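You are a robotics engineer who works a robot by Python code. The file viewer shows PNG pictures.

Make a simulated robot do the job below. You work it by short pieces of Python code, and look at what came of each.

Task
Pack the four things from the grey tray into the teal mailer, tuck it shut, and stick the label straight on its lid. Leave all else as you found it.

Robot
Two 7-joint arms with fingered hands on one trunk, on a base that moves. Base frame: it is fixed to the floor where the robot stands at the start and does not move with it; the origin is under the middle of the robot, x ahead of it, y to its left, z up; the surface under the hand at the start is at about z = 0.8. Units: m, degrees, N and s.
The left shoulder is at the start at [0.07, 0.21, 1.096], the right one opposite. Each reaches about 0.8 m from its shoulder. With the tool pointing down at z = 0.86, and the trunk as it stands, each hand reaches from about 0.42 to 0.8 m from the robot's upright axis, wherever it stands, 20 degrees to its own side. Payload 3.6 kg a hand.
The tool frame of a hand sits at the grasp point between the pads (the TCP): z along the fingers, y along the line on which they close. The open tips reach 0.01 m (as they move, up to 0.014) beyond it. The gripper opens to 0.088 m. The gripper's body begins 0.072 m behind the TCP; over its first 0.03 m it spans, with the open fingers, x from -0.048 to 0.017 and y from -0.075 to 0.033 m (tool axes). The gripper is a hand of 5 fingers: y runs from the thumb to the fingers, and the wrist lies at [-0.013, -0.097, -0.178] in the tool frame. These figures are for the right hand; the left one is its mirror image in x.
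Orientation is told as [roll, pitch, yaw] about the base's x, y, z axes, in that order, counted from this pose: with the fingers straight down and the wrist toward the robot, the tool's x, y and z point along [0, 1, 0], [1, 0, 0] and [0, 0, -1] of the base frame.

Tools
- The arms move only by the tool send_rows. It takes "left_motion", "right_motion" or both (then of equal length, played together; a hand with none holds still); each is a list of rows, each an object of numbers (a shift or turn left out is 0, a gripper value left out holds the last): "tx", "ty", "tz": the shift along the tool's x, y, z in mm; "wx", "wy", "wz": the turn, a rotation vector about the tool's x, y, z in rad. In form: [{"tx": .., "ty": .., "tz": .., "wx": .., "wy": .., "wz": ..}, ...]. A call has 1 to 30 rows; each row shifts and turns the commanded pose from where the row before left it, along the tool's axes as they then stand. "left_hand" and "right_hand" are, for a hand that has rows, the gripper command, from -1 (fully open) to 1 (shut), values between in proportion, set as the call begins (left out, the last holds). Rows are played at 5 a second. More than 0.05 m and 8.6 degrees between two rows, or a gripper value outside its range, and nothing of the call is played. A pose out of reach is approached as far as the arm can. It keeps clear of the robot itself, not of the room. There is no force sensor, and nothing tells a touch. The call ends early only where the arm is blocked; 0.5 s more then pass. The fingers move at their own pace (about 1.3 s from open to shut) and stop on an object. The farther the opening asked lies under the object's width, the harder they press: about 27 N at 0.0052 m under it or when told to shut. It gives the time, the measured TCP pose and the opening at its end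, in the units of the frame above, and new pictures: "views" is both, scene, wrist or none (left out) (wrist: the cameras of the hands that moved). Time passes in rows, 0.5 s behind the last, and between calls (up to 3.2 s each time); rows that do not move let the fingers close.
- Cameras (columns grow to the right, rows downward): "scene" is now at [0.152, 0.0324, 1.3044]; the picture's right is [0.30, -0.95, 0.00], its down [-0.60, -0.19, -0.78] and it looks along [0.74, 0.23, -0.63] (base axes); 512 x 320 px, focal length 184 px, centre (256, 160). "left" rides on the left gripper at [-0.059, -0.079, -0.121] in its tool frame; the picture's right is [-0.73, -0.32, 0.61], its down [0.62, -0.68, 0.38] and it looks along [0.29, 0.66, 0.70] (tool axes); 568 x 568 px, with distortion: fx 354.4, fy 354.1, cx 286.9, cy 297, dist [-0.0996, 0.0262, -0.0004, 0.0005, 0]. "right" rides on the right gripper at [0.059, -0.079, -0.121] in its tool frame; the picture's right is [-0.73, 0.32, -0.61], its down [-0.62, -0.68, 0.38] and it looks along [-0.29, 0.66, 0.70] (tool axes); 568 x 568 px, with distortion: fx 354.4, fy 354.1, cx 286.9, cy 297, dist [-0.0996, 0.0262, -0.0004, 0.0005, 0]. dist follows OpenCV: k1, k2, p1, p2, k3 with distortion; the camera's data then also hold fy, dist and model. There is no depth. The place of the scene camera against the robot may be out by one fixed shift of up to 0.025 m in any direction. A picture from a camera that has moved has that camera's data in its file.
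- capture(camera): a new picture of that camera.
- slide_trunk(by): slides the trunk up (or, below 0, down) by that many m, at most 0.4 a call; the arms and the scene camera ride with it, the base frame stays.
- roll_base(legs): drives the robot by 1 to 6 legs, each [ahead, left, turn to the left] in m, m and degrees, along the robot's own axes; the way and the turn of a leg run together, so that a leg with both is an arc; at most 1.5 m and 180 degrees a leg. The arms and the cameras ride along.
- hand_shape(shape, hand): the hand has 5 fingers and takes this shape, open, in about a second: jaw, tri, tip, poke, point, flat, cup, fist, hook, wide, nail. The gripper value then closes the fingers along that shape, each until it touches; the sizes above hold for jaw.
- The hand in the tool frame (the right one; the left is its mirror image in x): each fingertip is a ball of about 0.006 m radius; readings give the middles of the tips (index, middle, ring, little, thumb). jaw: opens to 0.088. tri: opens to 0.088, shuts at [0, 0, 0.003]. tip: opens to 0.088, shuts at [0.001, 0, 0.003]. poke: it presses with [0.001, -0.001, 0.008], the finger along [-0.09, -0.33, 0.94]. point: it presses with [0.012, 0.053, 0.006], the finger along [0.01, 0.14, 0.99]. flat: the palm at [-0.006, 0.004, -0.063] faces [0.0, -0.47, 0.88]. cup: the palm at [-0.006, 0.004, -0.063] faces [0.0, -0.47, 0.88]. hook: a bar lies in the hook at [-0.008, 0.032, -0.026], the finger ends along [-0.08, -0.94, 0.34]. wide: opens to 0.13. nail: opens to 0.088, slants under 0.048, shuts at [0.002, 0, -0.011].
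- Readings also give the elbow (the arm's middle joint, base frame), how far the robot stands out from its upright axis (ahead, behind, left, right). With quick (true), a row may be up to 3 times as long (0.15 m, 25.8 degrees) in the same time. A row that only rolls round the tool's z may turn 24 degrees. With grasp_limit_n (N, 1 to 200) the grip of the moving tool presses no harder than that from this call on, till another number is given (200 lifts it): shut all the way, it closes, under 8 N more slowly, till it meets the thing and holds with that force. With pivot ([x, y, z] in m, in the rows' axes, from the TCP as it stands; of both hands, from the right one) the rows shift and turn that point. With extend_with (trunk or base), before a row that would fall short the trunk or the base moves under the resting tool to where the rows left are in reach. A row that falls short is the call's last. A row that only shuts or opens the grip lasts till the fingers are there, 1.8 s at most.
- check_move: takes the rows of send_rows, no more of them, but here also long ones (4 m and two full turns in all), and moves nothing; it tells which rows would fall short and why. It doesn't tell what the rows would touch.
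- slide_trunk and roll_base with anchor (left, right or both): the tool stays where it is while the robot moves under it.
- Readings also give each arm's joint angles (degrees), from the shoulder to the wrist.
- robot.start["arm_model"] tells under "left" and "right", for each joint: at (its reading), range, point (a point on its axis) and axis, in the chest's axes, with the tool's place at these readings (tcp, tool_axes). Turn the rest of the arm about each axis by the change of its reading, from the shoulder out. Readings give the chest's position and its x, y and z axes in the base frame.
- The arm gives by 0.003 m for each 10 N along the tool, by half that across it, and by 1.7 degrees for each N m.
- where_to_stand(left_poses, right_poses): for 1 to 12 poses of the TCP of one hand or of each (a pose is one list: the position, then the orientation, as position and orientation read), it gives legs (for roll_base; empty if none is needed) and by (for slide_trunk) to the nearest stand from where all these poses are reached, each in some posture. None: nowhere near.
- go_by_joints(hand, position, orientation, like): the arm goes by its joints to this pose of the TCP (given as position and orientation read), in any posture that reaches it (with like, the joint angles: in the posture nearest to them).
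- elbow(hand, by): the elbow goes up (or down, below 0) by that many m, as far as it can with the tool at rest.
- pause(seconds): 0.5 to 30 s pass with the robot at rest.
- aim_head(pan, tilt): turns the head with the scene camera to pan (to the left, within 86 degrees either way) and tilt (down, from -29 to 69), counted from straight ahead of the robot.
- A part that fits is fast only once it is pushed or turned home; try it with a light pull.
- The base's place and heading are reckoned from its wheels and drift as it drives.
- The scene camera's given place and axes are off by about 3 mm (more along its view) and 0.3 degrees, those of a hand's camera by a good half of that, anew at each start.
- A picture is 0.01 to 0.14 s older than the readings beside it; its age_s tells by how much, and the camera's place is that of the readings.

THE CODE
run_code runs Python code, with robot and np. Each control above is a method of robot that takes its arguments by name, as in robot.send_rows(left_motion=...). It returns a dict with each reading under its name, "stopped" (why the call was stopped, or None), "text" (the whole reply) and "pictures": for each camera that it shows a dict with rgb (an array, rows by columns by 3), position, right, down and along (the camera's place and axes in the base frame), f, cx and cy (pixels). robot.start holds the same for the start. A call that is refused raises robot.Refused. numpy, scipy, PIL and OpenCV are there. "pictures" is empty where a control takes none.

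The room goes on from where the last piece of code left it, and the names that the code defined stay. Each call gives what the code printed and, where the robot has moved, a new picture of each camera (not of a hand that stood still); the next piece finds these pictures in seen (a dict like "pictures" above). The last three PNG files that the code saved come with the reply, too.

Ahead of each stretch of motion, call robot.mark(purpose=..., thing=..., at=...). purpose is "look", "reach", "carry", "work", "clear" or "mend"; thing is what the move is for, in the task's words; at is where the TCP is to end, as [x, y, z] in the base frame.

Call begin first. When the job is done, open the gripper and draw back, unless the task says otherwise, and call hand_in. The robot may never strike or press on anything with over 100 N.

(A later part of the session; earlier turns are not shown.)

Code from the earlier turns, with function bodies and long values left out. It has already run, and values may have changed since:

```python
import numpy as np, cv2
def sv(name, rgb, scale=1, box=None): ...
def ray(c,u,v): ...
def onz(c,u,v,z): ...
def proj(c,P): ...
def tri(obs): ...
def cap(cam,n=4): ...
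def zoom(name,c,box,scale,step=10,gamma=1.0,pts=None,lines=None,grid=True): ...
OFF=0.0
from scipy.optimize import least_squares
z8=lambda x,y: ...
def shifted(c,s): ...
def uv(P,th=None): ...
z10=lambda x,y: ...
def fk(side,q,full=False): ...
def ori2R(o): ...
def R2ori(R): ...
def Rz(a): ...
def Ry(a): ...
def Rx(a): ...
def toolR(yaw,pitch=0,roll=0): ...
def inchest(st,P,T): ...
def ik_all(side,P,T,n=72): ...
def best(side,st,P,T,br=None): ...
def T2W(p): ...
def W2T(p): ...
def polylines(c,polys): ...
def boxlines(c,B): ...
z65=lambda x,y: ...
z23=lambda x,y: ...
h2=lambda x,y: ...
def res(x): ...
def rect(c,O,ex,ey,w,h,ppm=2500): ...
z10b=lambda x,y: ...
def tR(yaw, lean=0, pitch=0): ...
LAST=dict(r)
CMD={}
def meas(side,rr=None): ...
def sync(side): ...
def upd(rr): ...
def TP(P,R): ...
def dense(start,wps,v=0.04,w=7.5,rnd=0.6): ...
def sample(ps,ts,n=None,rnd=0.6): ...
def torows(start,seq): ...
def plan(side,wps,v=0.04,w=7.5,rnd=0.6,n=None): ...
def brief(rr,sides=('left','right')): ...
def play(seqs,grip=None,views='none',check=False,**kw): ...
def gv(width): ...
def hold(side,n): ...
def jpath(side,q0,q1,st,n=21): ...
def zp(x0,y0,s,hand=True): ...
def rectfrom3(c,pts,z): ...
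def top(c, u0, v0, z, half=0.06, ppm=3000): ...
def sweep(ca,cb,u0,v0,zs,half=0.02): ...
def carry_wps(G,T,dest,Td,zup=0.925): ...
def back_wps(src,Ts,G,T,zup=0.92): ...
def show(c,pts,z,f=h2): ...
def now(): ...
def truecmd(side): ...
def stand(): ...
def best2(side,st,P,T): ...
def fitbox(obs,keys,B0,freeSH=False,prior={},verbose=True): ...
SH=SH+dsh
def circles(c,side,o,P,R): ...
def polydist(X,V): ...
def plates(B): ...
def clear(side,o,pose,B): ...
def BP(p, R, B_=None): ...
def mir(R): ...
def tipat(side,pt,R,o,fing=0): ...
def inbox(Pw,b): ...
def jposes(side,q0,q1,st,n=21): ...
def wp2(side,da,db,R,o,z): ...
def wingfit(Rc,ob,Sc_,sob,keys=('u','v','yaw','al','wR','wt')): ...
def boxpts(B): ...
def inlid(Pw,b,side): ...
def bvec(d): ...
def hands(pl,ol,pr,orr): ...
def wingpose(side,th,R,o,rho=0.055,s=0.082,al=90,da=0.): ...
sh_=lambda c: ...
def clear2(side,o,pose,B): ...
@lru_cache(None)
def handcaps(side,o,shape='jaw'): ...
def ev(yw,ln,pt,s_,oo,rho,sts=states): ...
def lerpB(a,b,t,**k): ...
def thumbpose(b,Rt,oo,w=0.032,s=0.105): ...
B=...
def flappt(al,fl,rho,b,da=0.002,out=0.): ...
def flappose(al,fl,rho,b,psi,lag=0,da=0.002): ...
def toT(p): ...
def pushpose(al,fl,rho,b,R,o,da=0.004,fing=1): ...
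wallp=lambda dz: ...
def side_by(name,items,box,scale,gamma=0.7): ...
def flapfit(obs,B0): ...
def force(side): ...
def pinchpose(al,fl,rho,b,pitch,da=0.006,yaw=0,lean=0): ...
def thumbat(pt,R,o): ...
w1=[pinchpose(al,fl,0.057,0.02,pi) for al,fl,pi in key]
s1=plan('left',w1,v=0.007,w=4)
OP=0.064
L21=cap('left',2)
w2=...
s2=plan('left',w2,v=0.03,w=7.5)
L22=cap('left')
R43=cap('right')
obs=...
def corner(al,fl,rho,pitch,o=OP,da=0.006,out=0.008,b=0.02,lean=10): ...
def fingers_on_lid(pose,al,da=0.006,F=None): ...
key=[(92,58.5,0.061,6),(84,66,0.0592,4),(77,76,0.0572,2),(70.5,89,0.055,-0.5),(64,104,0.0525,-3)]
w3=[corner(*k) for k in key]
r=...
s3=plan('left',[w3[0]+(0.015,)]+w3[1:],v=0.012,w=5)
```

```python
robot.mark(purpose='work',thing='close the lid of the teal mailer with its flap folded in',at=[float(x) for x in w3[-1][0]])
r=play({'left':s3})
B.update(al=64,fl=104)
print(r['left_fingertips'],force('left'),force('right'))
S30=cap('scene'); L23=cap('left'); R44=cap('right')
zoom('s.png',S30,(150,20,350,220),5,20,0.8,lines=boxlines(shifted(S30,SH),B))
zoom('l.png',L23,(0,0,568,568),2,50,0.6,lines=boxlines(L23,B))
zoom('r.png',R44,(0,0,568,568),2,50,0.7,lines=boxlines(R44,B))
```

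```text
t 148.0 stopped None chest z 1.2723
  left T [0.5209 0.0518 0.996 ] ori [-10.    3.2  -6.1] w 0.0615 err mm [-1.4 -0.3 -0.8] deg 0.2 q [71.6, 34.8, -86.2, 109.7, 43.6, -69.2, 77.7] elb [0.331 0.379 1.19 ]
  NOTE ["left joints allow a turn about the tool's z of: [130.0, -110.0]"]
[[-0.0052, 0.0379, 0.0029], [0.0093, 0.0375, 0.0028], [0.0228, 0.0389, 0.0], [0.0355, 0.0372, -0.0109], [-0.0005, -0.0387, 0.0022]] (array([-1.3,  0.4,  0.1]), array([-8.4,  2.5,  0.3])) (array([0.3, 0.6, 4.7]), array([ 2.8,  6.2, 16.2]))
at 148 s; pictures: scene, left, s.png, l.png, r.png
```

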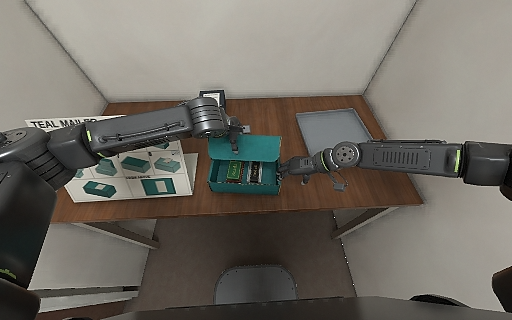

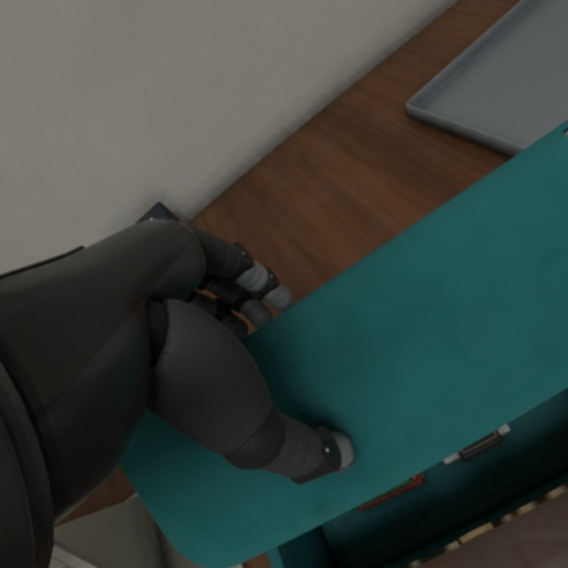

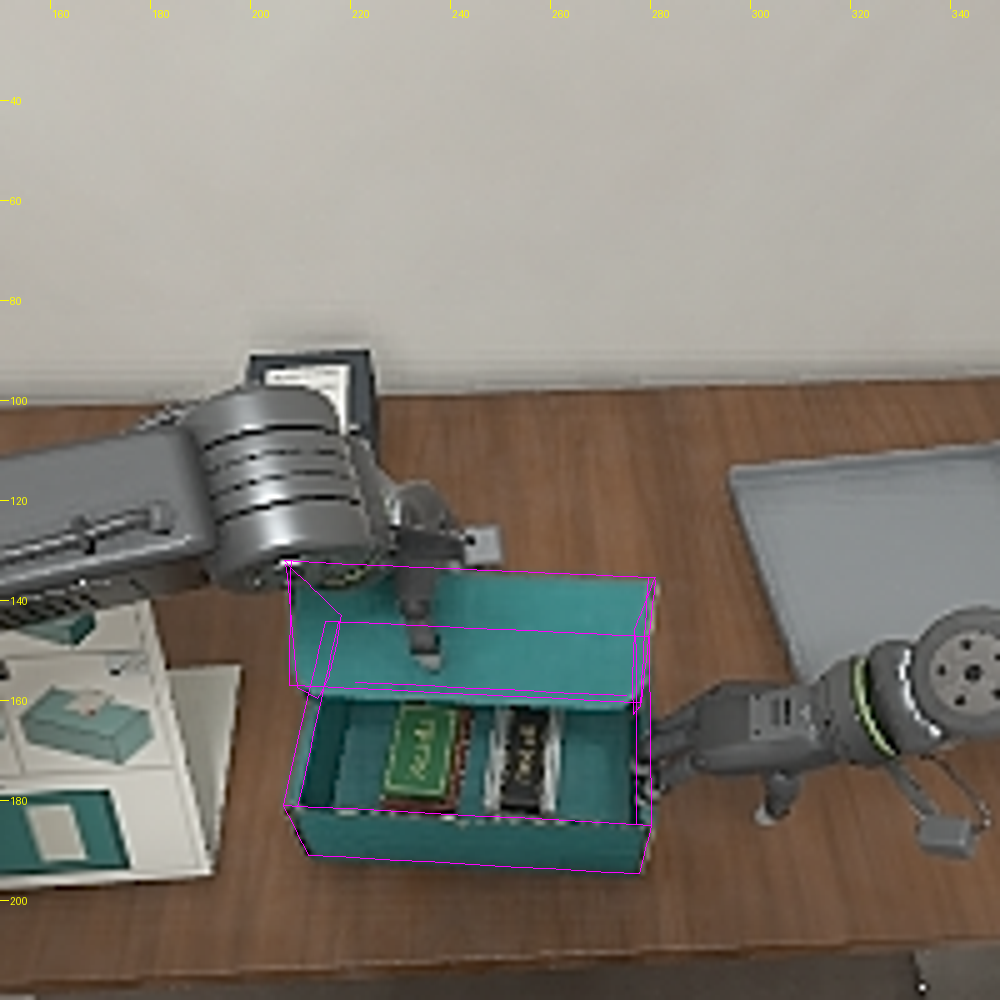

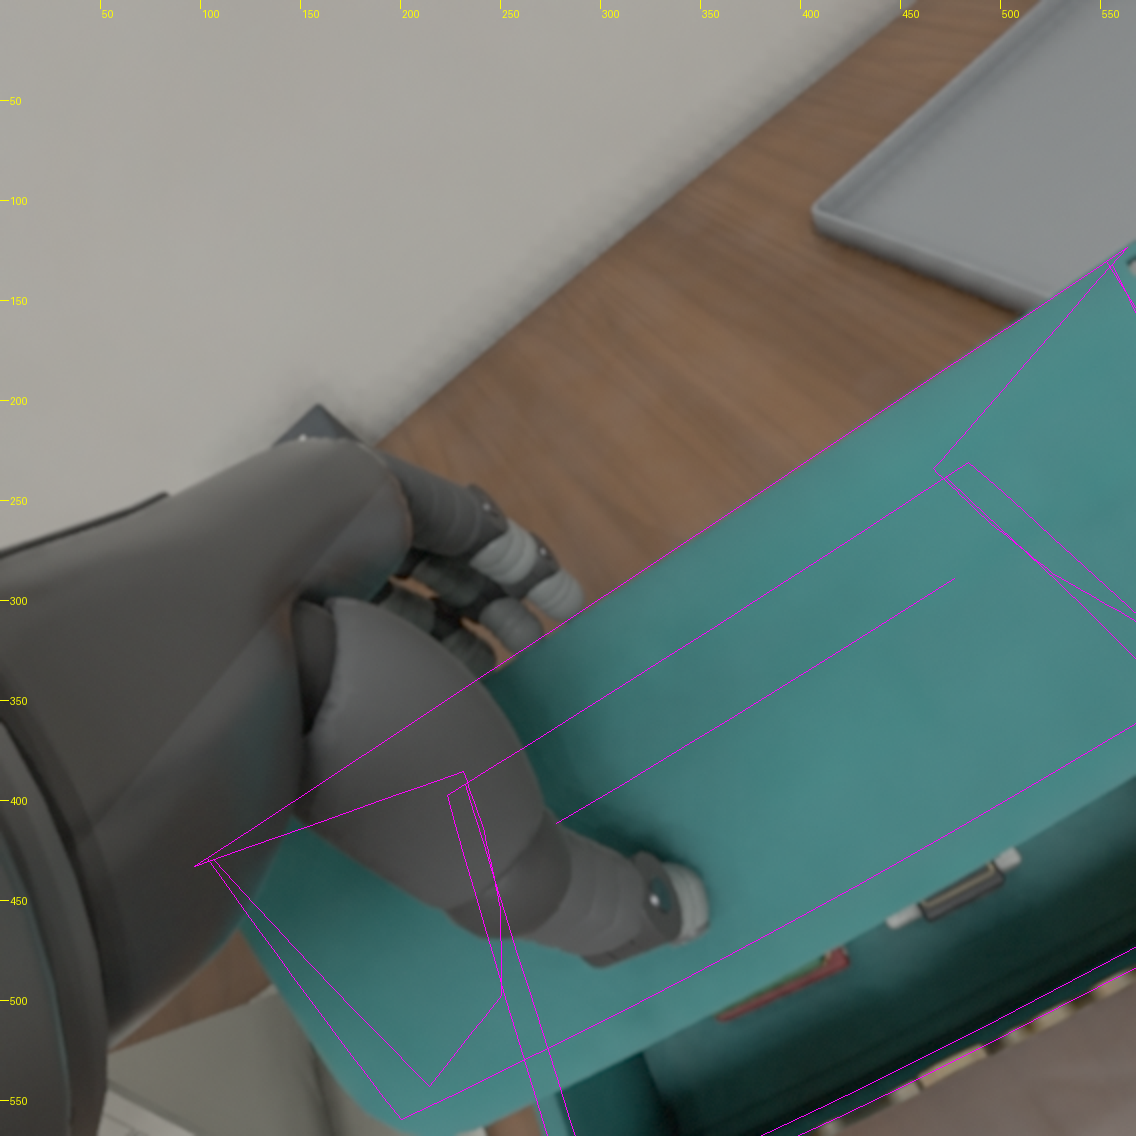

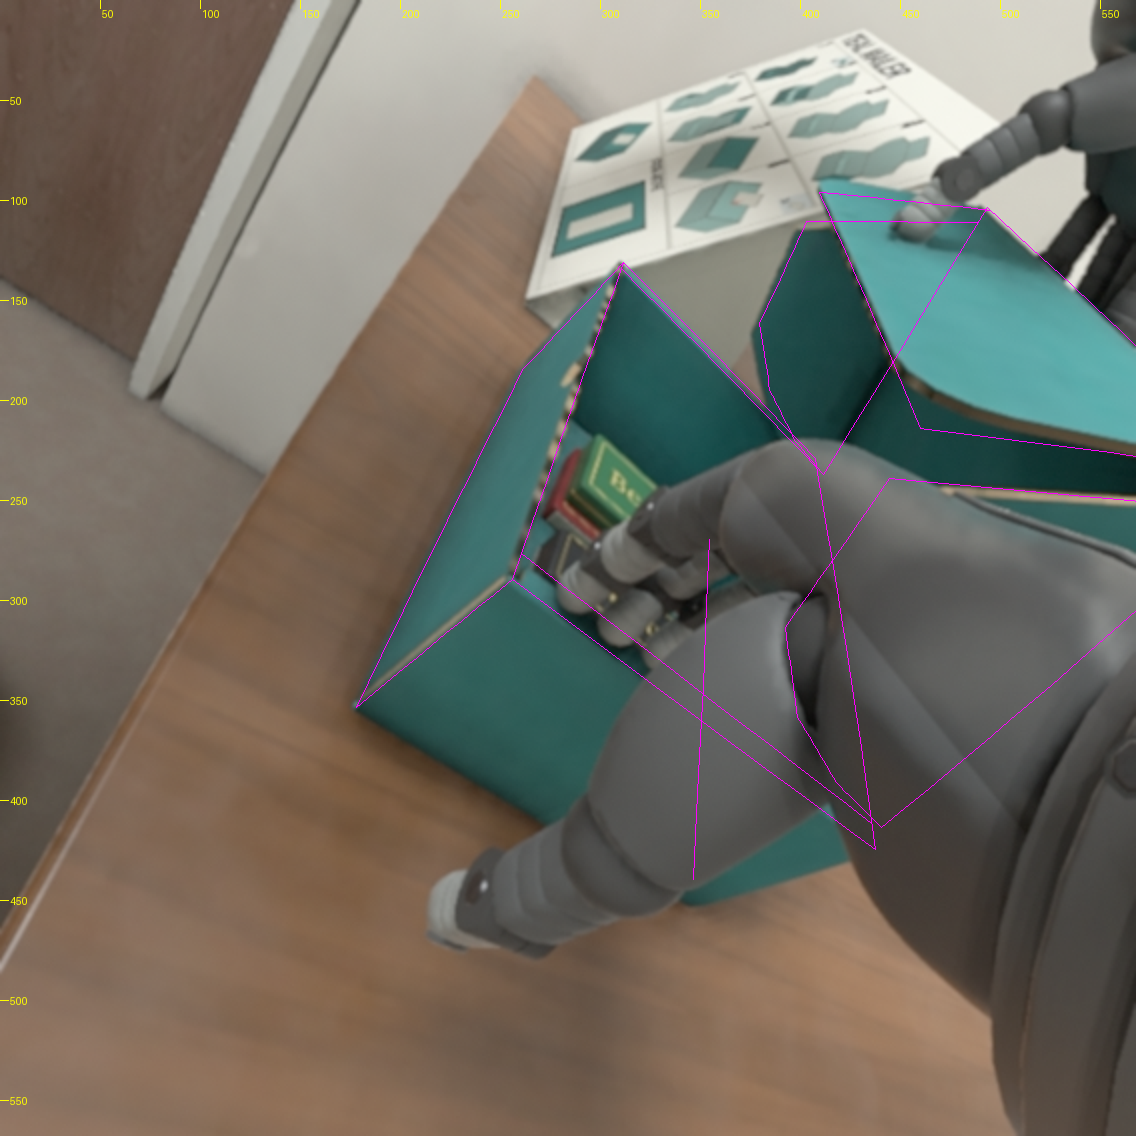

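```python
obs=[(L23,{('frL','frR'):[h2(500,670),h2(750,500),h2(1030,314)],('ftL','ftR'):[h2(560,1090),h2(850,943),h2(1130,778)]}),
     (R44,{'tipL':h2(795,229),'frL':h2(988,209),('ftL','ftR'):[h2(828,205),h2(860,280),h2(893,362)],('frR','ftR'):[h2(1000,429),h2(1130,452)]})]
B1,_=fitbox(obs,['al','fl','da','wL','Lf'],dict(B,al=63,fl=101))
p=boxpts(B1); print({k:inbox(p[k],B).round(4) for k in('frL','ftL')})
ft=inbox(p['ftL'],B); print('c',np.hypot(ft[0]-B['D']/2-B1['da'],ft[2]-0.887),'wall',B['D']+B1['da'])
P,R=meas('left'); th=inbox(P+R@np.array(LAST['left_fingertips'][4]),B); d=np.radians(B1['al']-B1['fl']); cr=inbox(p['frL'],B)
print('thumb rho,out',(th-cr)@[-np.cos(d),0,np.sin(d)],(th-cr)@[np.sin(d),0,np.cos(d)],fingers_on_lid((P,R),B1['al'],B1['da']))
zoom('r.png',R44,(340,60,568,288),5,25,0.6,lines=boxlines(R44,B1))
zoom('s.png',S30,(200,120,300,200),10,10,0.6)
```

```text
{'al': 62.2386, 'fl': 95.8658, 'da': 0.0115, 'wL': 88.1528, 'Lf': 0.0801} [] res [ 0.4 -0.5 -0.4  0.6  0.6 -0.7  2.2 -0.2 -0.   2.  -0.6 -0.4  0.  -2.
  0.1]
{'frL': array([0.0187, 0.1074, 1.0224]), 'ftL': array([-0.0481,  0.1074,  0.978 ])}
c 0.16527916154043415 wall 0.16835024024482803
thumb rho,out 0.05474287280933268 0.004851155601503373 (array([0.0401, 0.042 , 0.0423, 0.0341]), array([0.0108, 0.0092, 0.0106, 0.0135]))
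at 148 s; pictures: r.png, s.png
```

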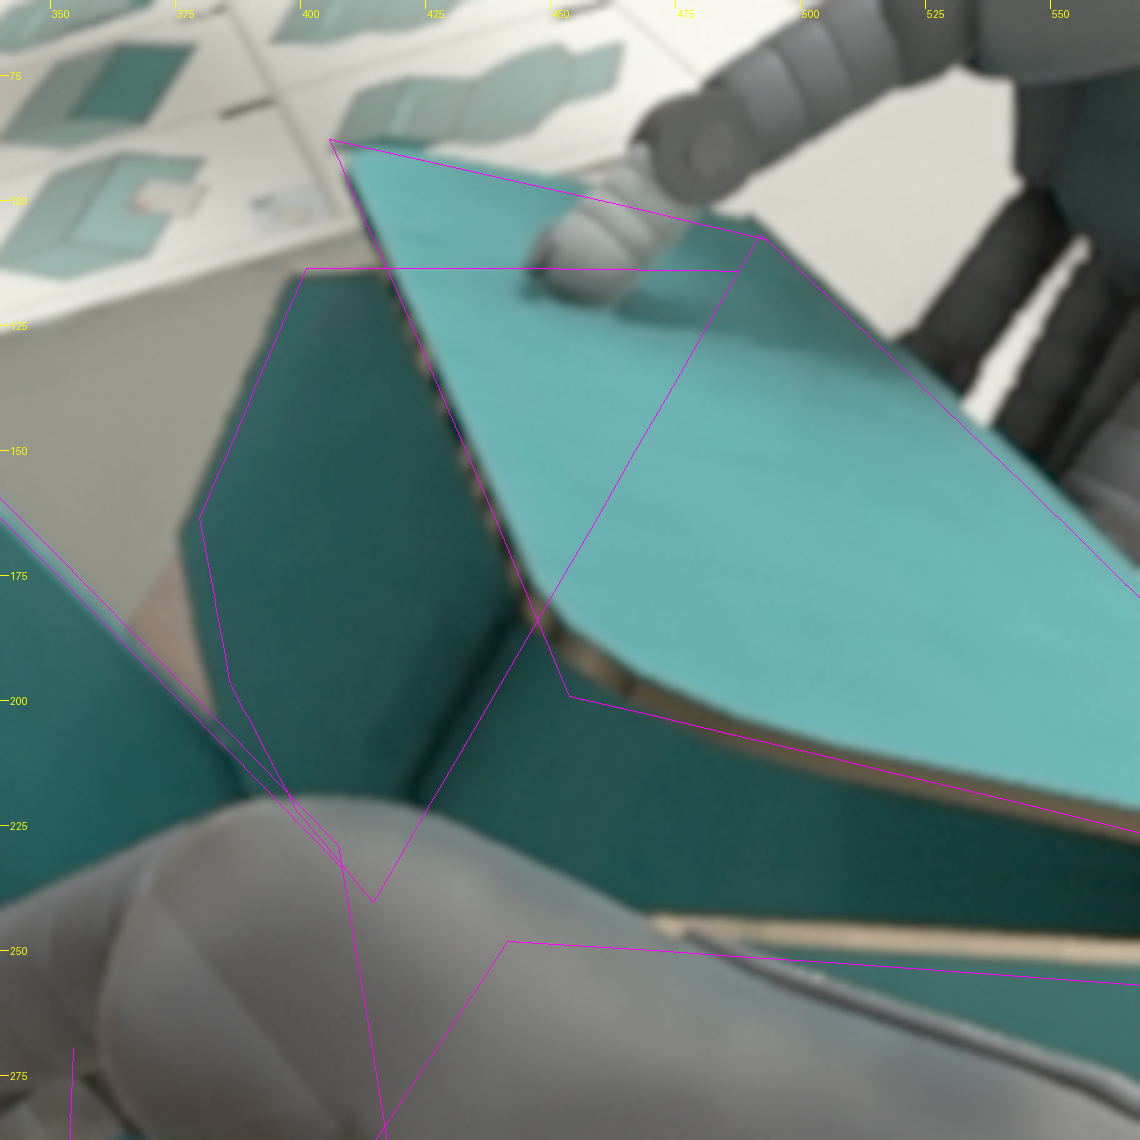

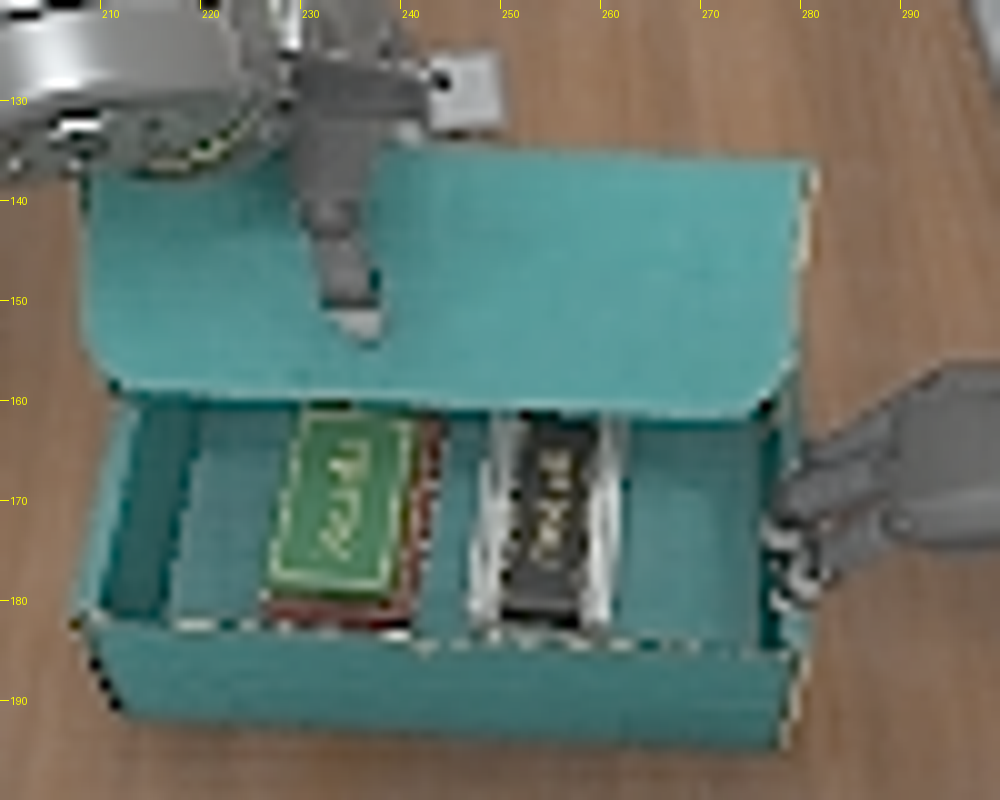

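```python
def boxpose(p): return inbox(p[0],B),Rz(-13.5-B['yaw'])@p[1]
def rotabout(p,c,deg,shift=(0,0,0)):   # deg>0 closes the lid / raises the pitch
    X,R=boxpose(p); Q=Ry(-deg); c=np.array(c,float); return BP(c+Q@(X-c)+np.array(shift),Q@R)
HG=np.array([B['D']/2+0.007,0,0.887])
X,R=boxpose(CMD['left']); fing=X+R@[0,0.034,0.003]
p0=rotabout(CMD['left'],fing,3.5)
w4=[p0]+[rotabout(p0,HG,d,shift=np.array([-0.0012,0,0.0006])*d/26) for d in (6,13,20,26)]
F2=np.array(LAST['left_fingertips']); F2[:4,1]-=0.004; F2[4,1]+=0.004
for p,al in zip(w4,(62,56,49,42,36)):
    X,R=boxpose(p); print(X.round(4),R2ori(R).round(1),(X+R@F2[4]).round(4),fingers_on_lid(p,al+1,0.007,F2)[1],hands(p,0.056,meas('right'),0.07))
s4=[p0]+sample(*dense(p0,w4[1:],0.012,5),None,0.6); print(len(s4))
rr=play({'left':s4},check=True)
robot.mark(purpose='work',thing='close the lid of the teal mailer with its flap folded in',at=[float(x) for x in w4[-1][0]])
r=play({'left':s4},grip={'left':gv(0.056)})
B.update(al=36,fl=104,Lf=0.078,da=0.007)
print(r['left_fingertips'],force('left'),force('right'))
S31=cap('scene'); L24=cap('left'); R45=cap('right')
zoom('s.png',S31,(190,110,310,210),9,10,0.7)
zoom('l.png',L24,(0,0,568,568),2,50,0.6,lines=boxlines(L24,B))
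zoom('r.png',R45,(200,30,500,330),3.8,25,0.6,lines=boxlines(R45,B))
```

```text
[0.0103 0.0203 0.9948] [-10.   -0.5   0. ] [-0.0244  0.0195  0.9924] [0.0115 0.01   0.0115 0.0138] 137
[-0.0008  0.0203  0.9865] [-10.   -6.5   0. ] [-0.0351  0.0195  0.9805] [0.0113 0.0099 0.0113 0.0136] 133
[-0.0126  0.0203  0.9754] [-10.  -13.5   0. ] [-0.0459  0.0195  0.9653] [0.0112 0.0098 0.0112 0.0135] 128
[-0.0229  0.0203  0.9631] [-10.  -20.5   0. ] [-0.0547  0.0195  0.949 ] [0.0112 0.0097 0.0112 0.0135] 124
[-0.0305  0.0203  0.9515] [-10.  -26.5   0. ] [-0.0607  0.0195  0.9342] [0.0112 0.0098 0.0112 0.0135] 120
9
{'left': 9} every row is in reach
left fingertips at the last pose, as now bent (base frame): [[0.49, 0.166, 0.966], [0.49, 0.18, 0.963], [0.489, 0.194, 0.964], [0.481, 0.207, 0.971], [0.421, 0.162, 0.931]]
t 150.7 stopped None chest z 1.2728
  left T [0.4789 0.0557 0.9502] ori [-10.  -26.5  -6.2] w 0.0552 err mm [-2.6 -0.8 -1.3] deg 0.1 q [54.4, 40.0, -95.9, 122.3, -14.4, -69.8, 99.6] elb [0.287 0.399 1.123]
  NOTE ["left joints allow a turn about the tool's z of: [320.0, -10.0]"]
[[-0.0045, 0.0322, 0.0029], [0.0091, 0.0331, 0.0024], [0.0231, 0.0334, 0.0002], [0.0358, 0.0296, -0.0105], [-0.0003, -0.0344, 0.0031]] (array([-2.3, -0.2, -0.2]), array([-14.6,  -1.8,  -3.8])) (array([0.5, 0.9, 4.8]), array([ 3.9,  8. , 16.7]))
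at 151 s; pictures: scene, left, s.png, l.png, r.png
```

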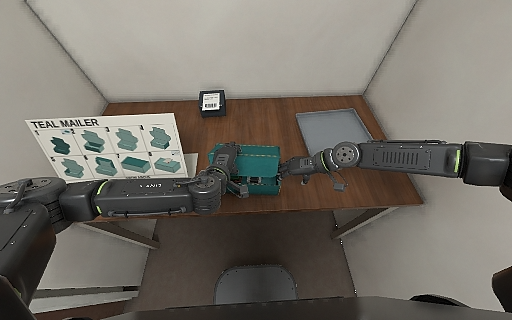

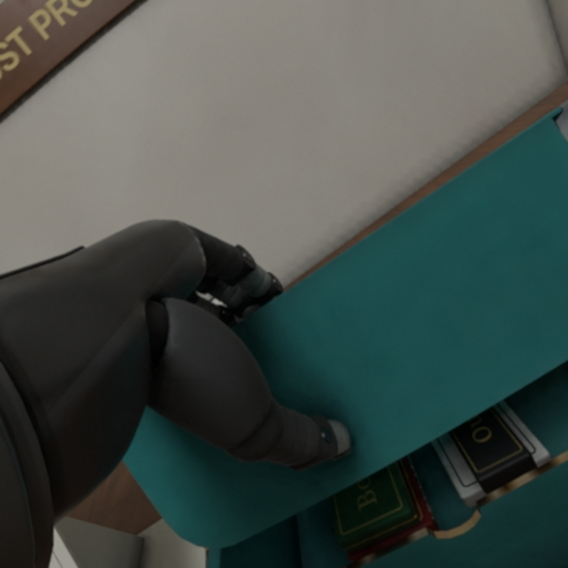

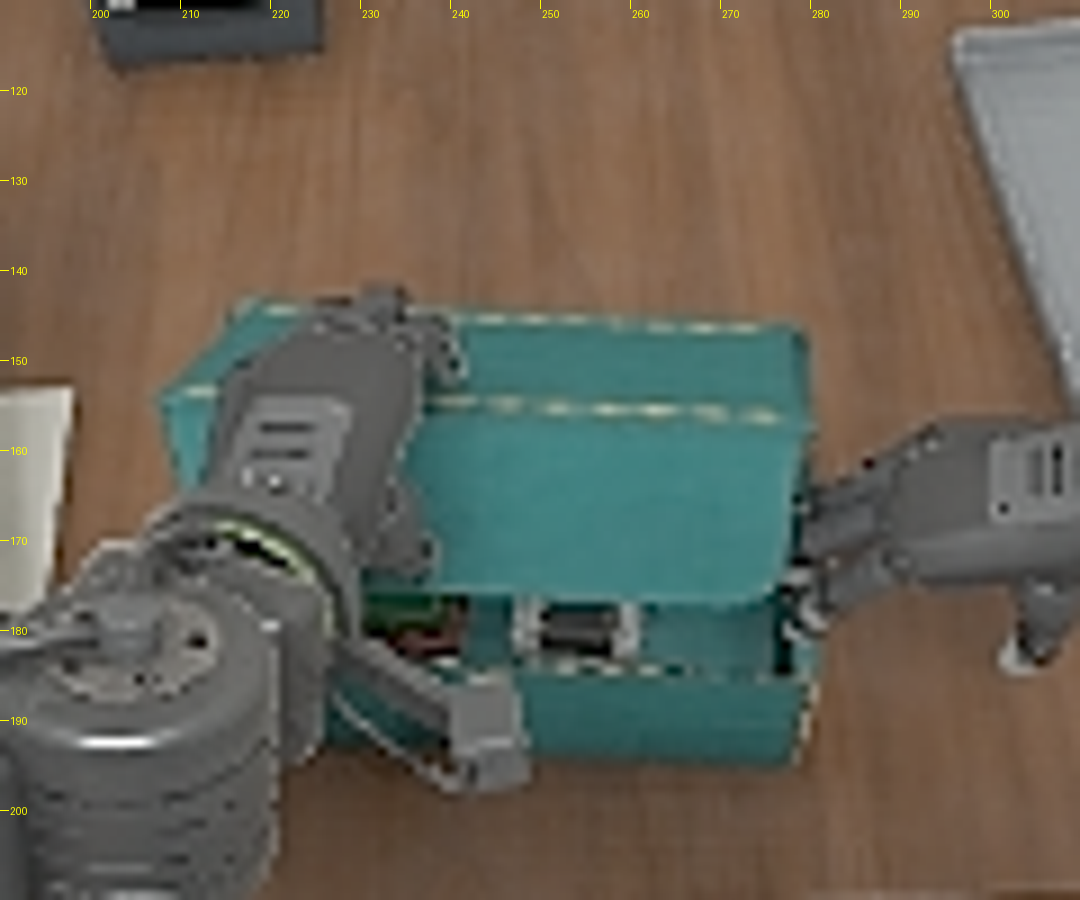

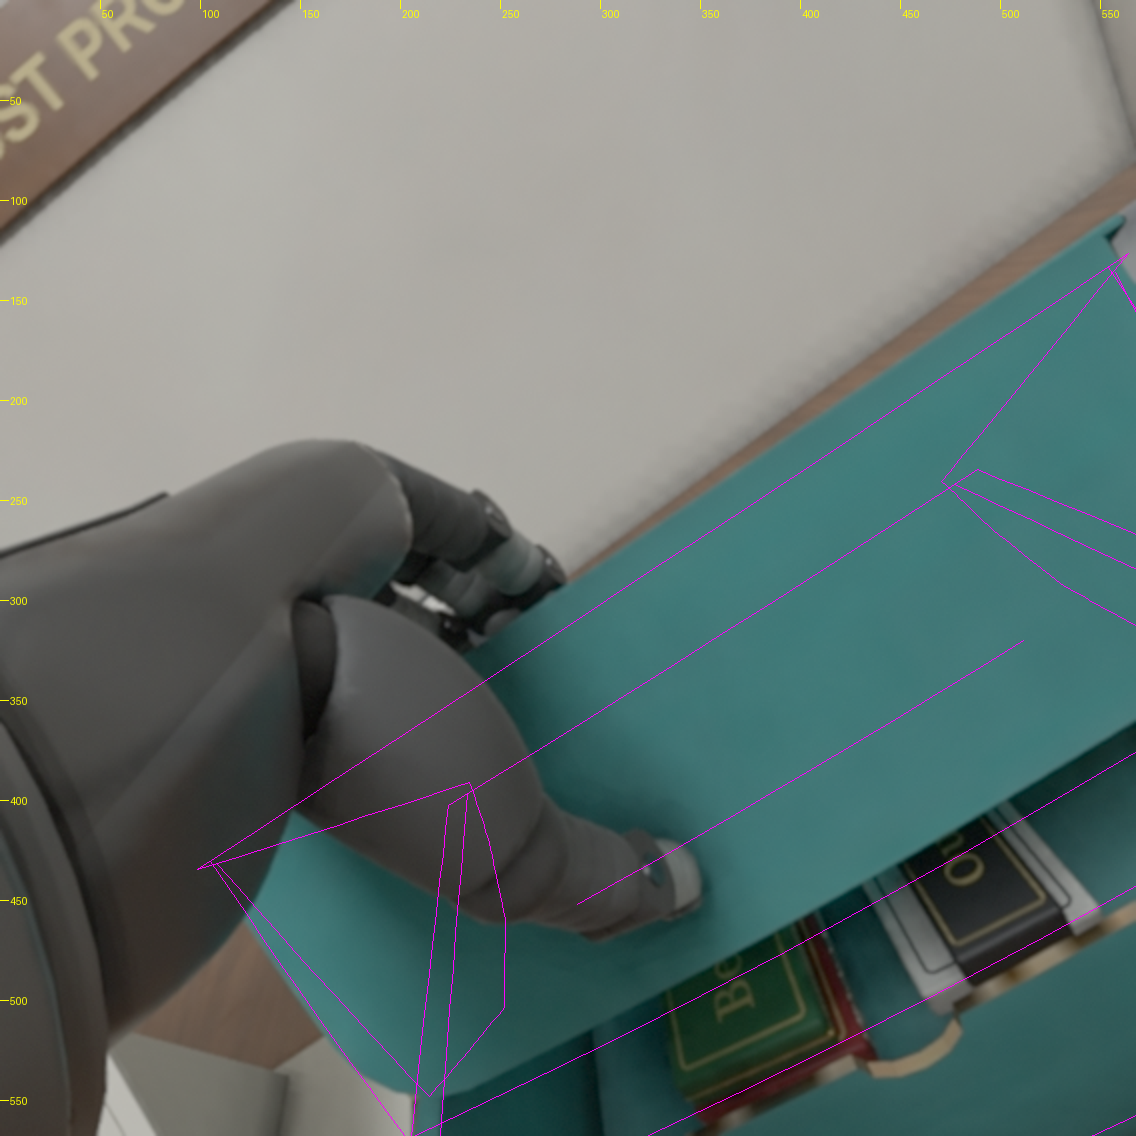

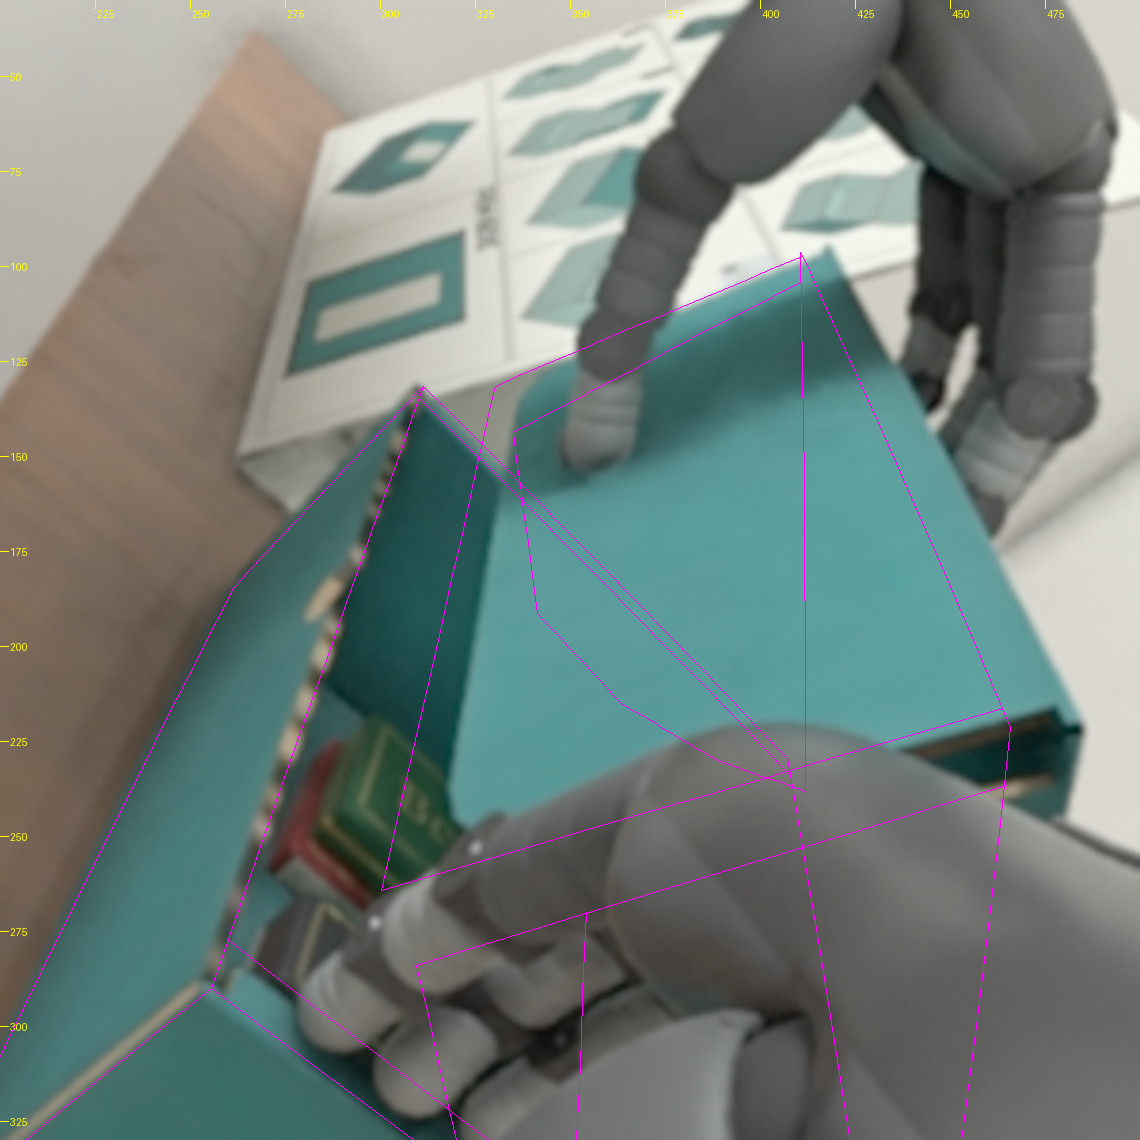

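```python
zr=lambda x,y:(200+x/3.8-OFF,30+y/3.8-OFF)
def line_az(obs):
    # a line parallel to the box's b axis, seen in several pictures: solve its (a,z)
    def res(x):
        r=[]
        for c,pts in obs:
            A=np.array([BP([x[0],b,x[1]],np.eye(3))[0] for b in np.linspace(-0.125,0.125,60)]); Q=proj(c,A)
            for q in pts:
                i=min(np.argmin(np.linalg.norm(Q-q,axis=1)),58); d=Q[i+1]-Q[i]; r.append((d[0]*(q[1]-Q[i][1])-d[1]*(q[0]-Q[i][0]))/np.linalg.norm(d))
        return r
    o=least_squares(res,[-0.06,0.92],x_scale=0.003); return o.x.round(4),np.round(o.fun,1)
print('wall top',line_az([(L24,[h2(720,1124),h2(1000,987),h2(1130,915)]),(R45,[zr(398,440),zr(325,650),zr(260,830),zr(215,965)])]))
print('tip',line_az([(L24,[h2(470,1093),h2(800,918),h2(1130,723)]),(R45,[zr(508,450),zr(480,590),zr(450,770)])]))
print('crease',line_az([(L24,[h2(480,648),h2(800,432),h2(1115,216)]),(R45,[zr(835,252),zr(940,450),zr(1080,724)])]))
P,R=meas('left'); print([inbox(P+R@np.array(f),B).round(4) for f in LAST['left_fingertips']])
P,R=meas('right'); print([inbox(P+R@np.array(f),B).round(4) for f in LAST['right_fingertips']])
zoom('s.png',S31,(190,110,310,210),9,10,0.7,lines=boxlines(shifted(S31,SH),dict(B,al=39)))
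```

```text
wall top (array([-0.0678,  0.8605]), array([ 0.4, -0.6,  0.2, -0.7, -0. , -0.2,  0.6]))
tip (array([-0.0407,  0.8774]), array([-2.5,  0.1,  1.9,  0.2, -0.5,  0.3]))
crease (array([0.6313, 0.7537]), array([-10.4, -10.7,  -9.4,   3.6,  16.1,  32. ]))
[array([-0.0032,  0.0143,  0.9627]), array([-0.0016,  0.0278,  0.9614]), array([-0.0012,  0.042 ,  0.9613]), array([-0.0083,  0.0563,  0.9671]), array([-0.0624,  0.0185,  0.9322])]
[array([-0.0609, -0.1177,  0.8922]), array([-0.0471, -0.1197,  0.8936]), array([-0.0329, -0.1212,  0.8956]), array([-0.0203, -0.1229,  0.9084]), array([-0.0638, -0.2003,  0.8804])]
at 151 s; pictures: s.png
```

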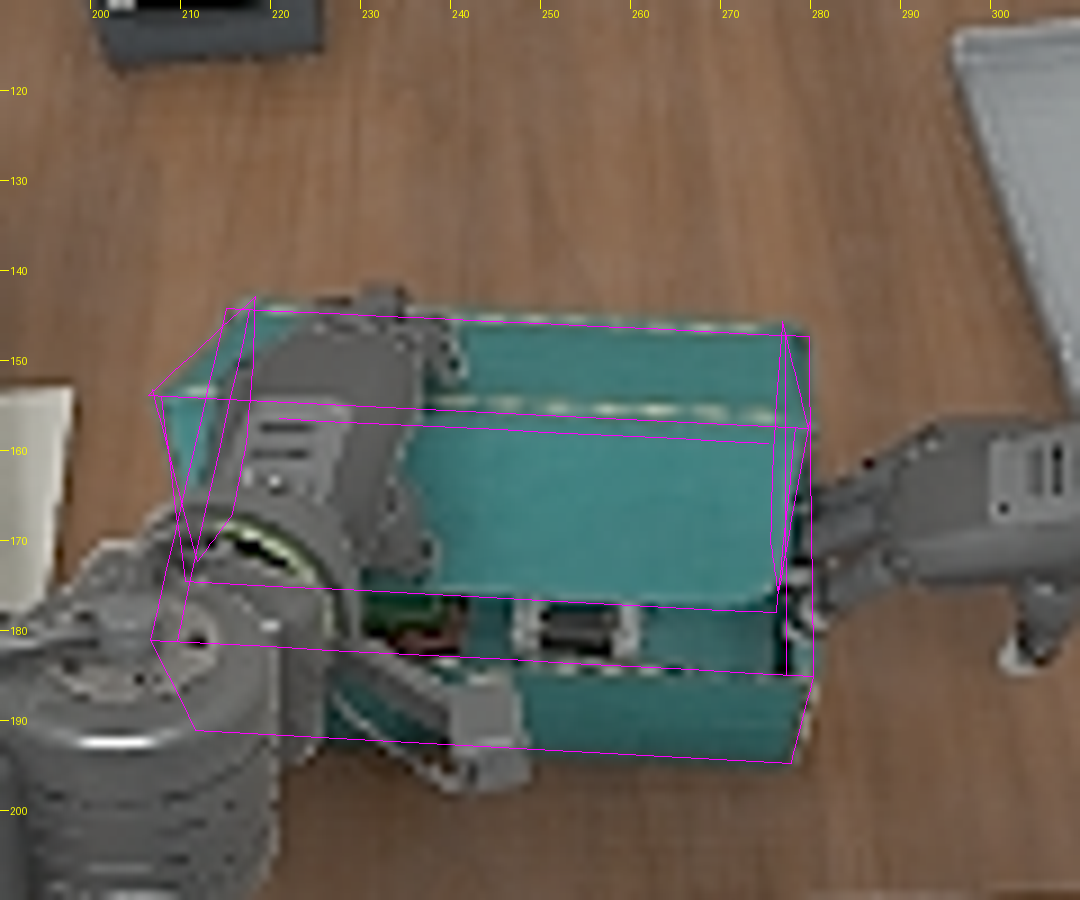

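```python
HG=np.array([B['D']/2+0.005,0,0.887])
p0=CMD['left']
w5=[rotabout(p0,HG,d,shift=np.array([-0.001,0,0.0])*d/14) for d in (5,10,14)]
s5=plan('left',w5,v=0.011,w=4.5); print(len(s5))
robot.mark(purpose='work',thing='tuck the front flap into the teal mailer',at=[float(x) for x in w5[-1][0]])
r=play({'left':s5})
B.update(al=24,fl=105,da=0.005)
print(r['left_fingertips'],force('left'),force('right'))
P,R=meas('left'); print([inbox(P+R@np.array(f),B).round(4) for f in LAST['left_fingertips']])
L25=cap('left'); R46=cap('right')
zoom('l.png',L25,(0,0,568,568),2,50,0.6)
zoom('r.png',R46,(200,30,500,330),3.8,25,0.6,lines=boxlines(R46,B))
```

```text
6
t 152.6 stopped None chest z 1.2721
  left T [0.4679 0.0581 0.9219] ori [-10.  -40.5  -6.2] w 0.0552 err mm [-0.5  0.1 -0.2] deg 0.1 q [43.1, 39.0, -97.6, 116.3, -42.6, -69.9, 108.2] elb [0.253 0.396 1.084]
  NOTE ["left joints allow a turn about the tool's z of: [270.0, -80.0]"]
[[-0.0054, 0.0336, 0.0022], [0.0093, 0.0344, 0.0041], [0.0226, 0.0338, -0.0003], [0.0358, 0.0296, -0.0105], [0.0001, -0.0346, 0.0033]] (array([-0.4,  0.5,  1.2]), array([-0.2,  2.2,  4.8])) (array([0.3, 0.4, 4.9]), array([ 2.6,  5. , 16.8]))
[array([-0.0179,  0.0147,  0.9428]), array([-0.0144,  0.0288,  0.9399]), array([-0.0161,  0.0427,  0.9411]), array([-0.0244,  0.0575,  0.9443]), array([-0.0684,  0.02  ,  0.8969])]
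at 153 s; pictures: scene, left, l.png, r.png
```

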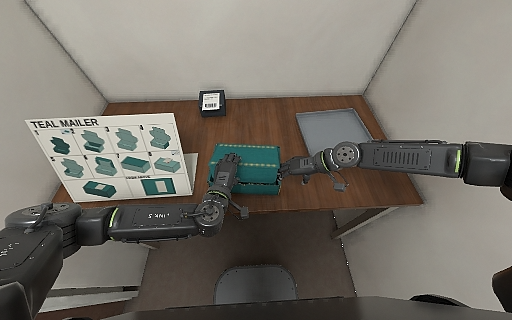

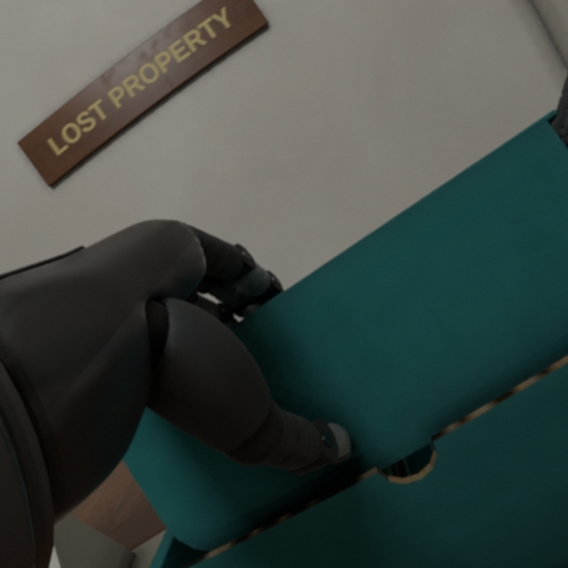

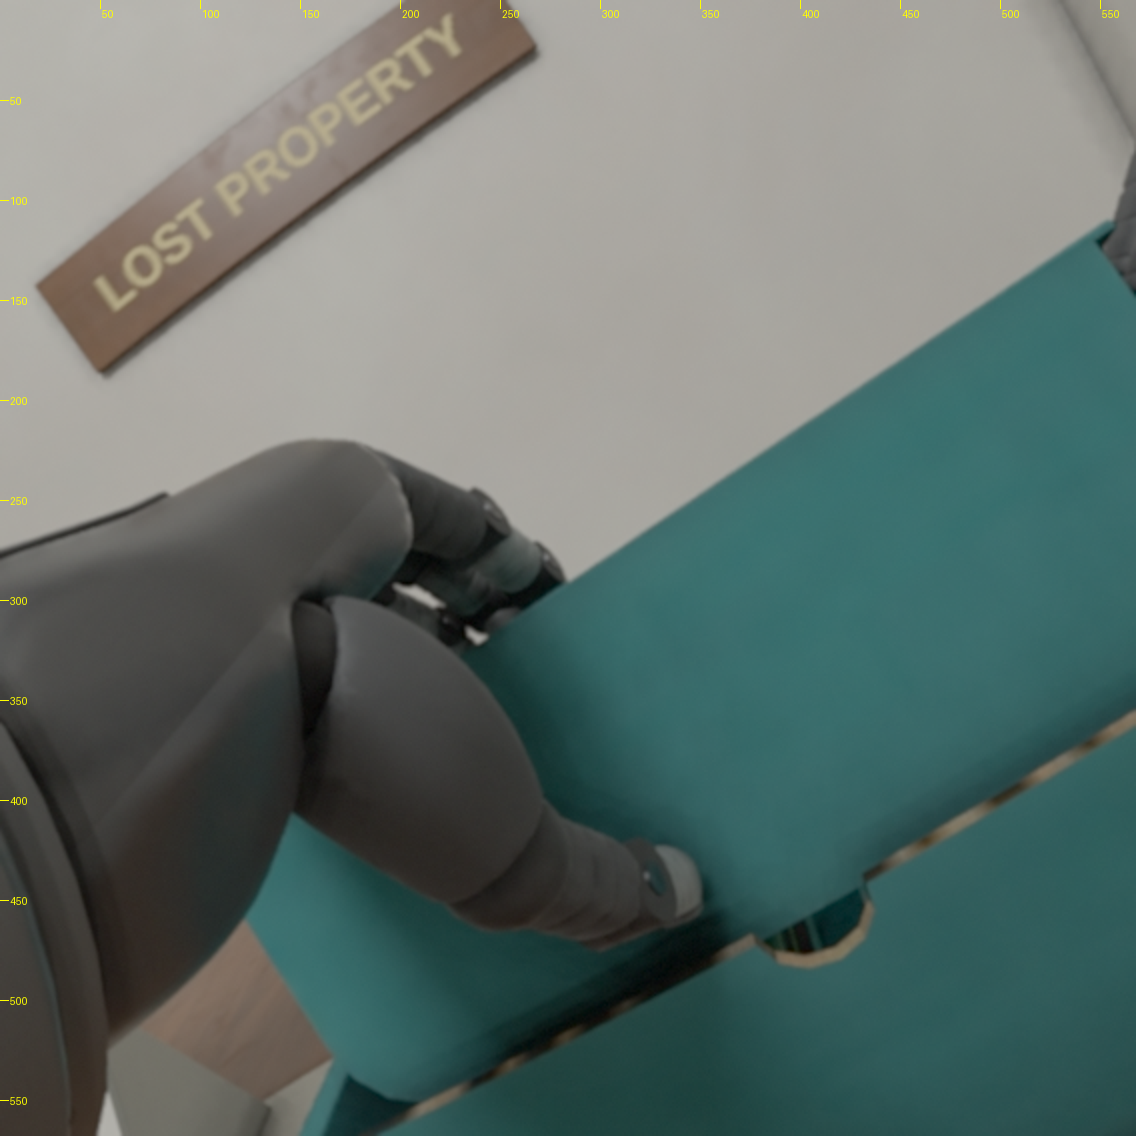

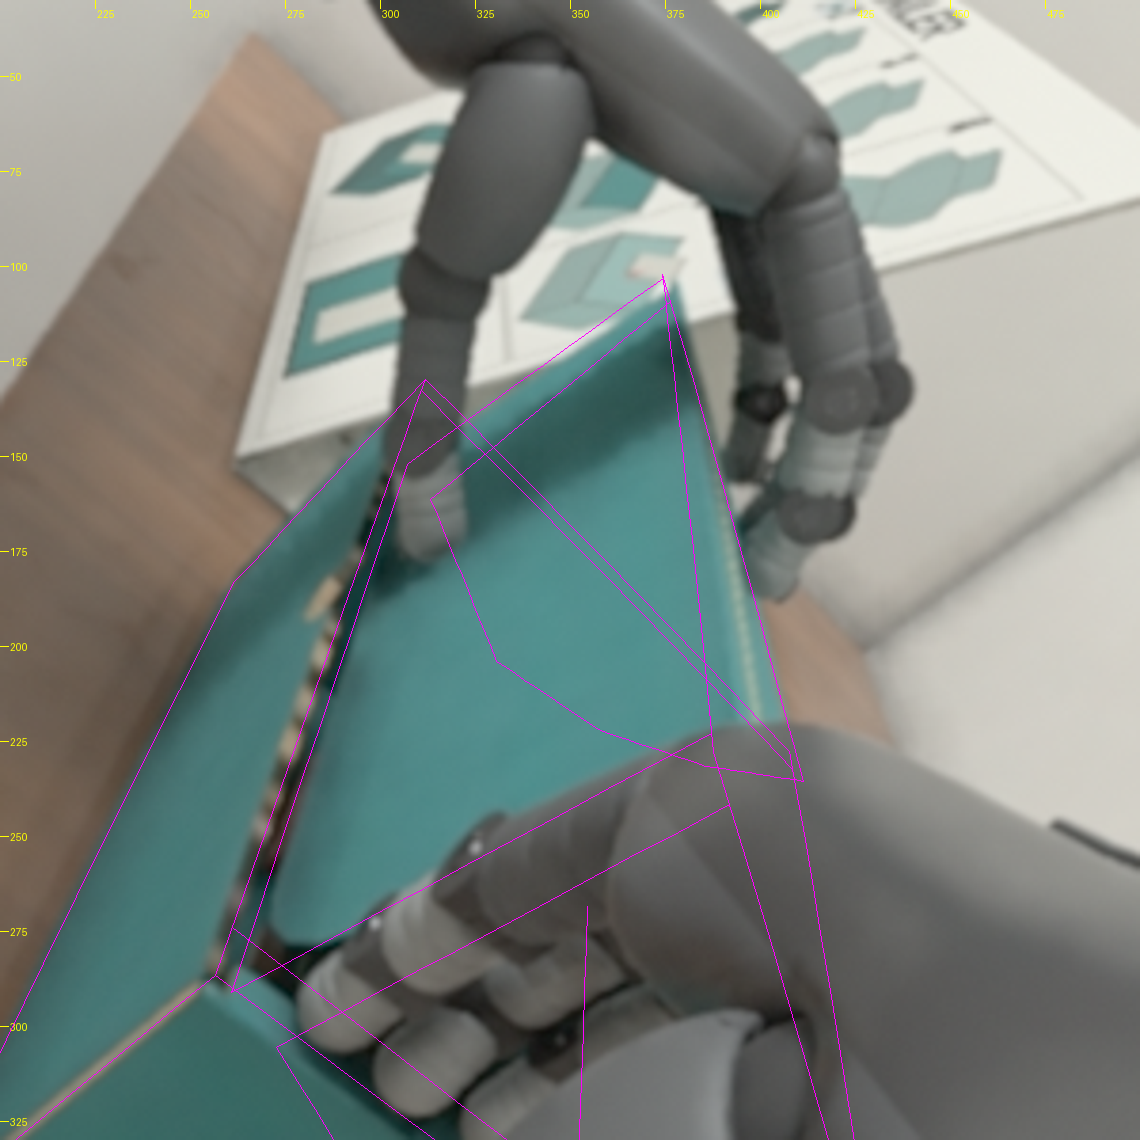

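```python
FO=np.array([0.0093,0.0340,0.0032])
def lidpress(phi,r,pitch,b=0.0288):
    R=tR(0,10,pitch); f=np.radians(phi); return BP(HG+[-r*np.cos(f),b,r*np.sin(f)]-R@FO,R)
print(inbox(lidpress(28.2,0.1125,40.5)[0],B),inbox(CMD['left'][0],B))
w6=[lidpress(25.3,0.1115,24),lidpress(16,0.110,11),lidpress(6,0.1085,4),lidpress(2.4,0.108,3)+(0.004,)]
s6=plan('left',w6,v=0.011,w=6.5)
X,R=boxpose(CMD['right'])
wr=[BP(X+[0,-0.006,0.016],R)+(0.012,),BP([-0.06,-0.20,0.945],tR(78,0,8))]
sr=hold('right',4)+plan('right',wr,v=0.025)
n=max(len(s6),len(sr)); print(len(s6),len(sr)); s6+= [s6[-1]]*(n-len(s6)); sr+=[sr[-1]]*(n-len(sr))
for p,q in zip(s6,sr):
    X,R=boxpose(p); print((X+R@FO).round(4),(X+R@[0,-0.0346,0.003]).round(4),inbox(q[0],B).round(3),clear('left',0.056,p,B)['front'])
rr=play({'left':s6,'right':sr},check=True)
robot.mark(purpose='work',thing='press the lid of the teal mailer home',at=[float(x) for x in w6[-1][0]])
r=play({'left':s6,'right':sr})
B.update(al=0,fl=90)
print(r['left_fingertips'],force('left'))
P,R=meas('left'); print([inbox(P+R@np.array(f),B).round(4) for f in LAST['left_fingertips']])
S32=cap('scene'); L26=cap('left'); R47=cap('right')
zoom('s.png',S32,(190,110,310,210),9,10,0.7)
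zoom('l.png',L26,(0,0,568,568),2,50,0.6)
zoom('r.png',R47,(150,50,500,400),3.2,25,0.6)
```

```text
[-0.0447  0.0202  0.9217] [-0.0438  0.0203  0.9221]
10 11
[-0.0149  0.0289  0.9403] [-0.0688  0.0198  0.8978] [-0.06  -0.16   0.885] 6
[-0.0153  0.0289  0.9388] [-0.0723  0.0198  0.9006] [-0.06  -0.16   0.885] 7
[-0.0163  0.0288  0.9365] [-0.0771  0.0197  0.9047] [-0.06  -0.16   0.885] 9
[-0.0179  0.0288  0.9321] [-0.0819  0.0197  0.9073] [-0.06  -0.16   0.885] 12
[-0.0201  0.0288  0.9243] [-0.0864  0.0197  0.9068] [-0.06  -0.16   0.886] 12
[-0.0223  0.0288  0.9142] [-0.0902  0.0197  0.9037] [-0.06  -0.162  0.892] 11
[-0.0239  0.0288  0.9024] [-0.0923  0.0197  0.8975] [-0.06  -0.168  0.903] 8
[-0.0245  0.0288  0.8951] [-0.093   0.0197  0.8926] [-0.06  -0.179  0.918] 6
[-0.0245  0.0288  0.8921] [-0.0931  0.0197  0.8902] [-0.06  -0.191  0.934] 5
[-0.0245  0.0288  0.8915] [-0.0931  0.0197  0.8897] [-0.06  -0.199  0.943] 5
[-0.0245  0.0288  0.8915] [-0.0931  0.0197  0.8897] [-0.06  -0.2    0.945] 5
{'left': 11, 'right': 11} every row is in reach
left fingertips at the last pose, as now bent (base frame): [[0.461, 0.162, 0.893], [0.46, 0.176, 0.89], [0.459, 0.19, 0.891], [0.451, 0.204, 0.899], [0.393, 0.158, 0.889]]
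right fingertips at the last pose, as now bent (base frame): [[0.452, -0.014, 0.946], [0.466, -0.015, 0.947], [0.48, -0.016, 0.95], [0.493, -0.018, 0.963], [0.45, -0.096, 0.936]]
t 155.2 stopped None chest z 1.2708
  left T [0.4539 0.0594 0.8941] ori [-9.9 -3.  -6.4] w 0.055 err mm [ 0.4 -0.  -0.4] deg 0.3 q [54.1, 38.5, -91.7, 117.3, 14.0, -66.7, 89.4] elb [0.287 0.391 1.117]
  right T [ 0.429  -0.1587  0.9435] ori [-0.2 -7.9 72. ] w 0.0708 err mm [ 0.4  0.7 -1.5] deg 0.3 q [85.6, 66.5, -116.9, 115.2, 108.1, -23.5, -45.7] elb [ 0.223 -0.465  1.247]
  NOTE ["left joints allow a turn about the tool's z of: [350.0, -20.0]", "right joints allow a turn about the tool's z of: [0.0, -170.0]"]
[[-0.0055, 0.034, 0.0037], [0.0094, 0.0319, 0.0034], [0.0226, 0.0338, -0.0003], [0.0347, 0.0341, -0.01], [0.0, -0.0346, 0.0033]] (array([0.1, 0.6, 0.6]), array([0.5, 3.6, 1.7]))
[array([-0.0242,  0.014 ,  0.8932]), array([-0.0261,  0.0288,  0.8908]), array([-0.0242,  0.0424,  0.8923]), array([-0.0243,  0.056 ,  0.8998]), array([-0.0927,  0.0198,  0.889 ])]
at 155 s; pictures: scene, right, left, s.png, l.png, r.png
```

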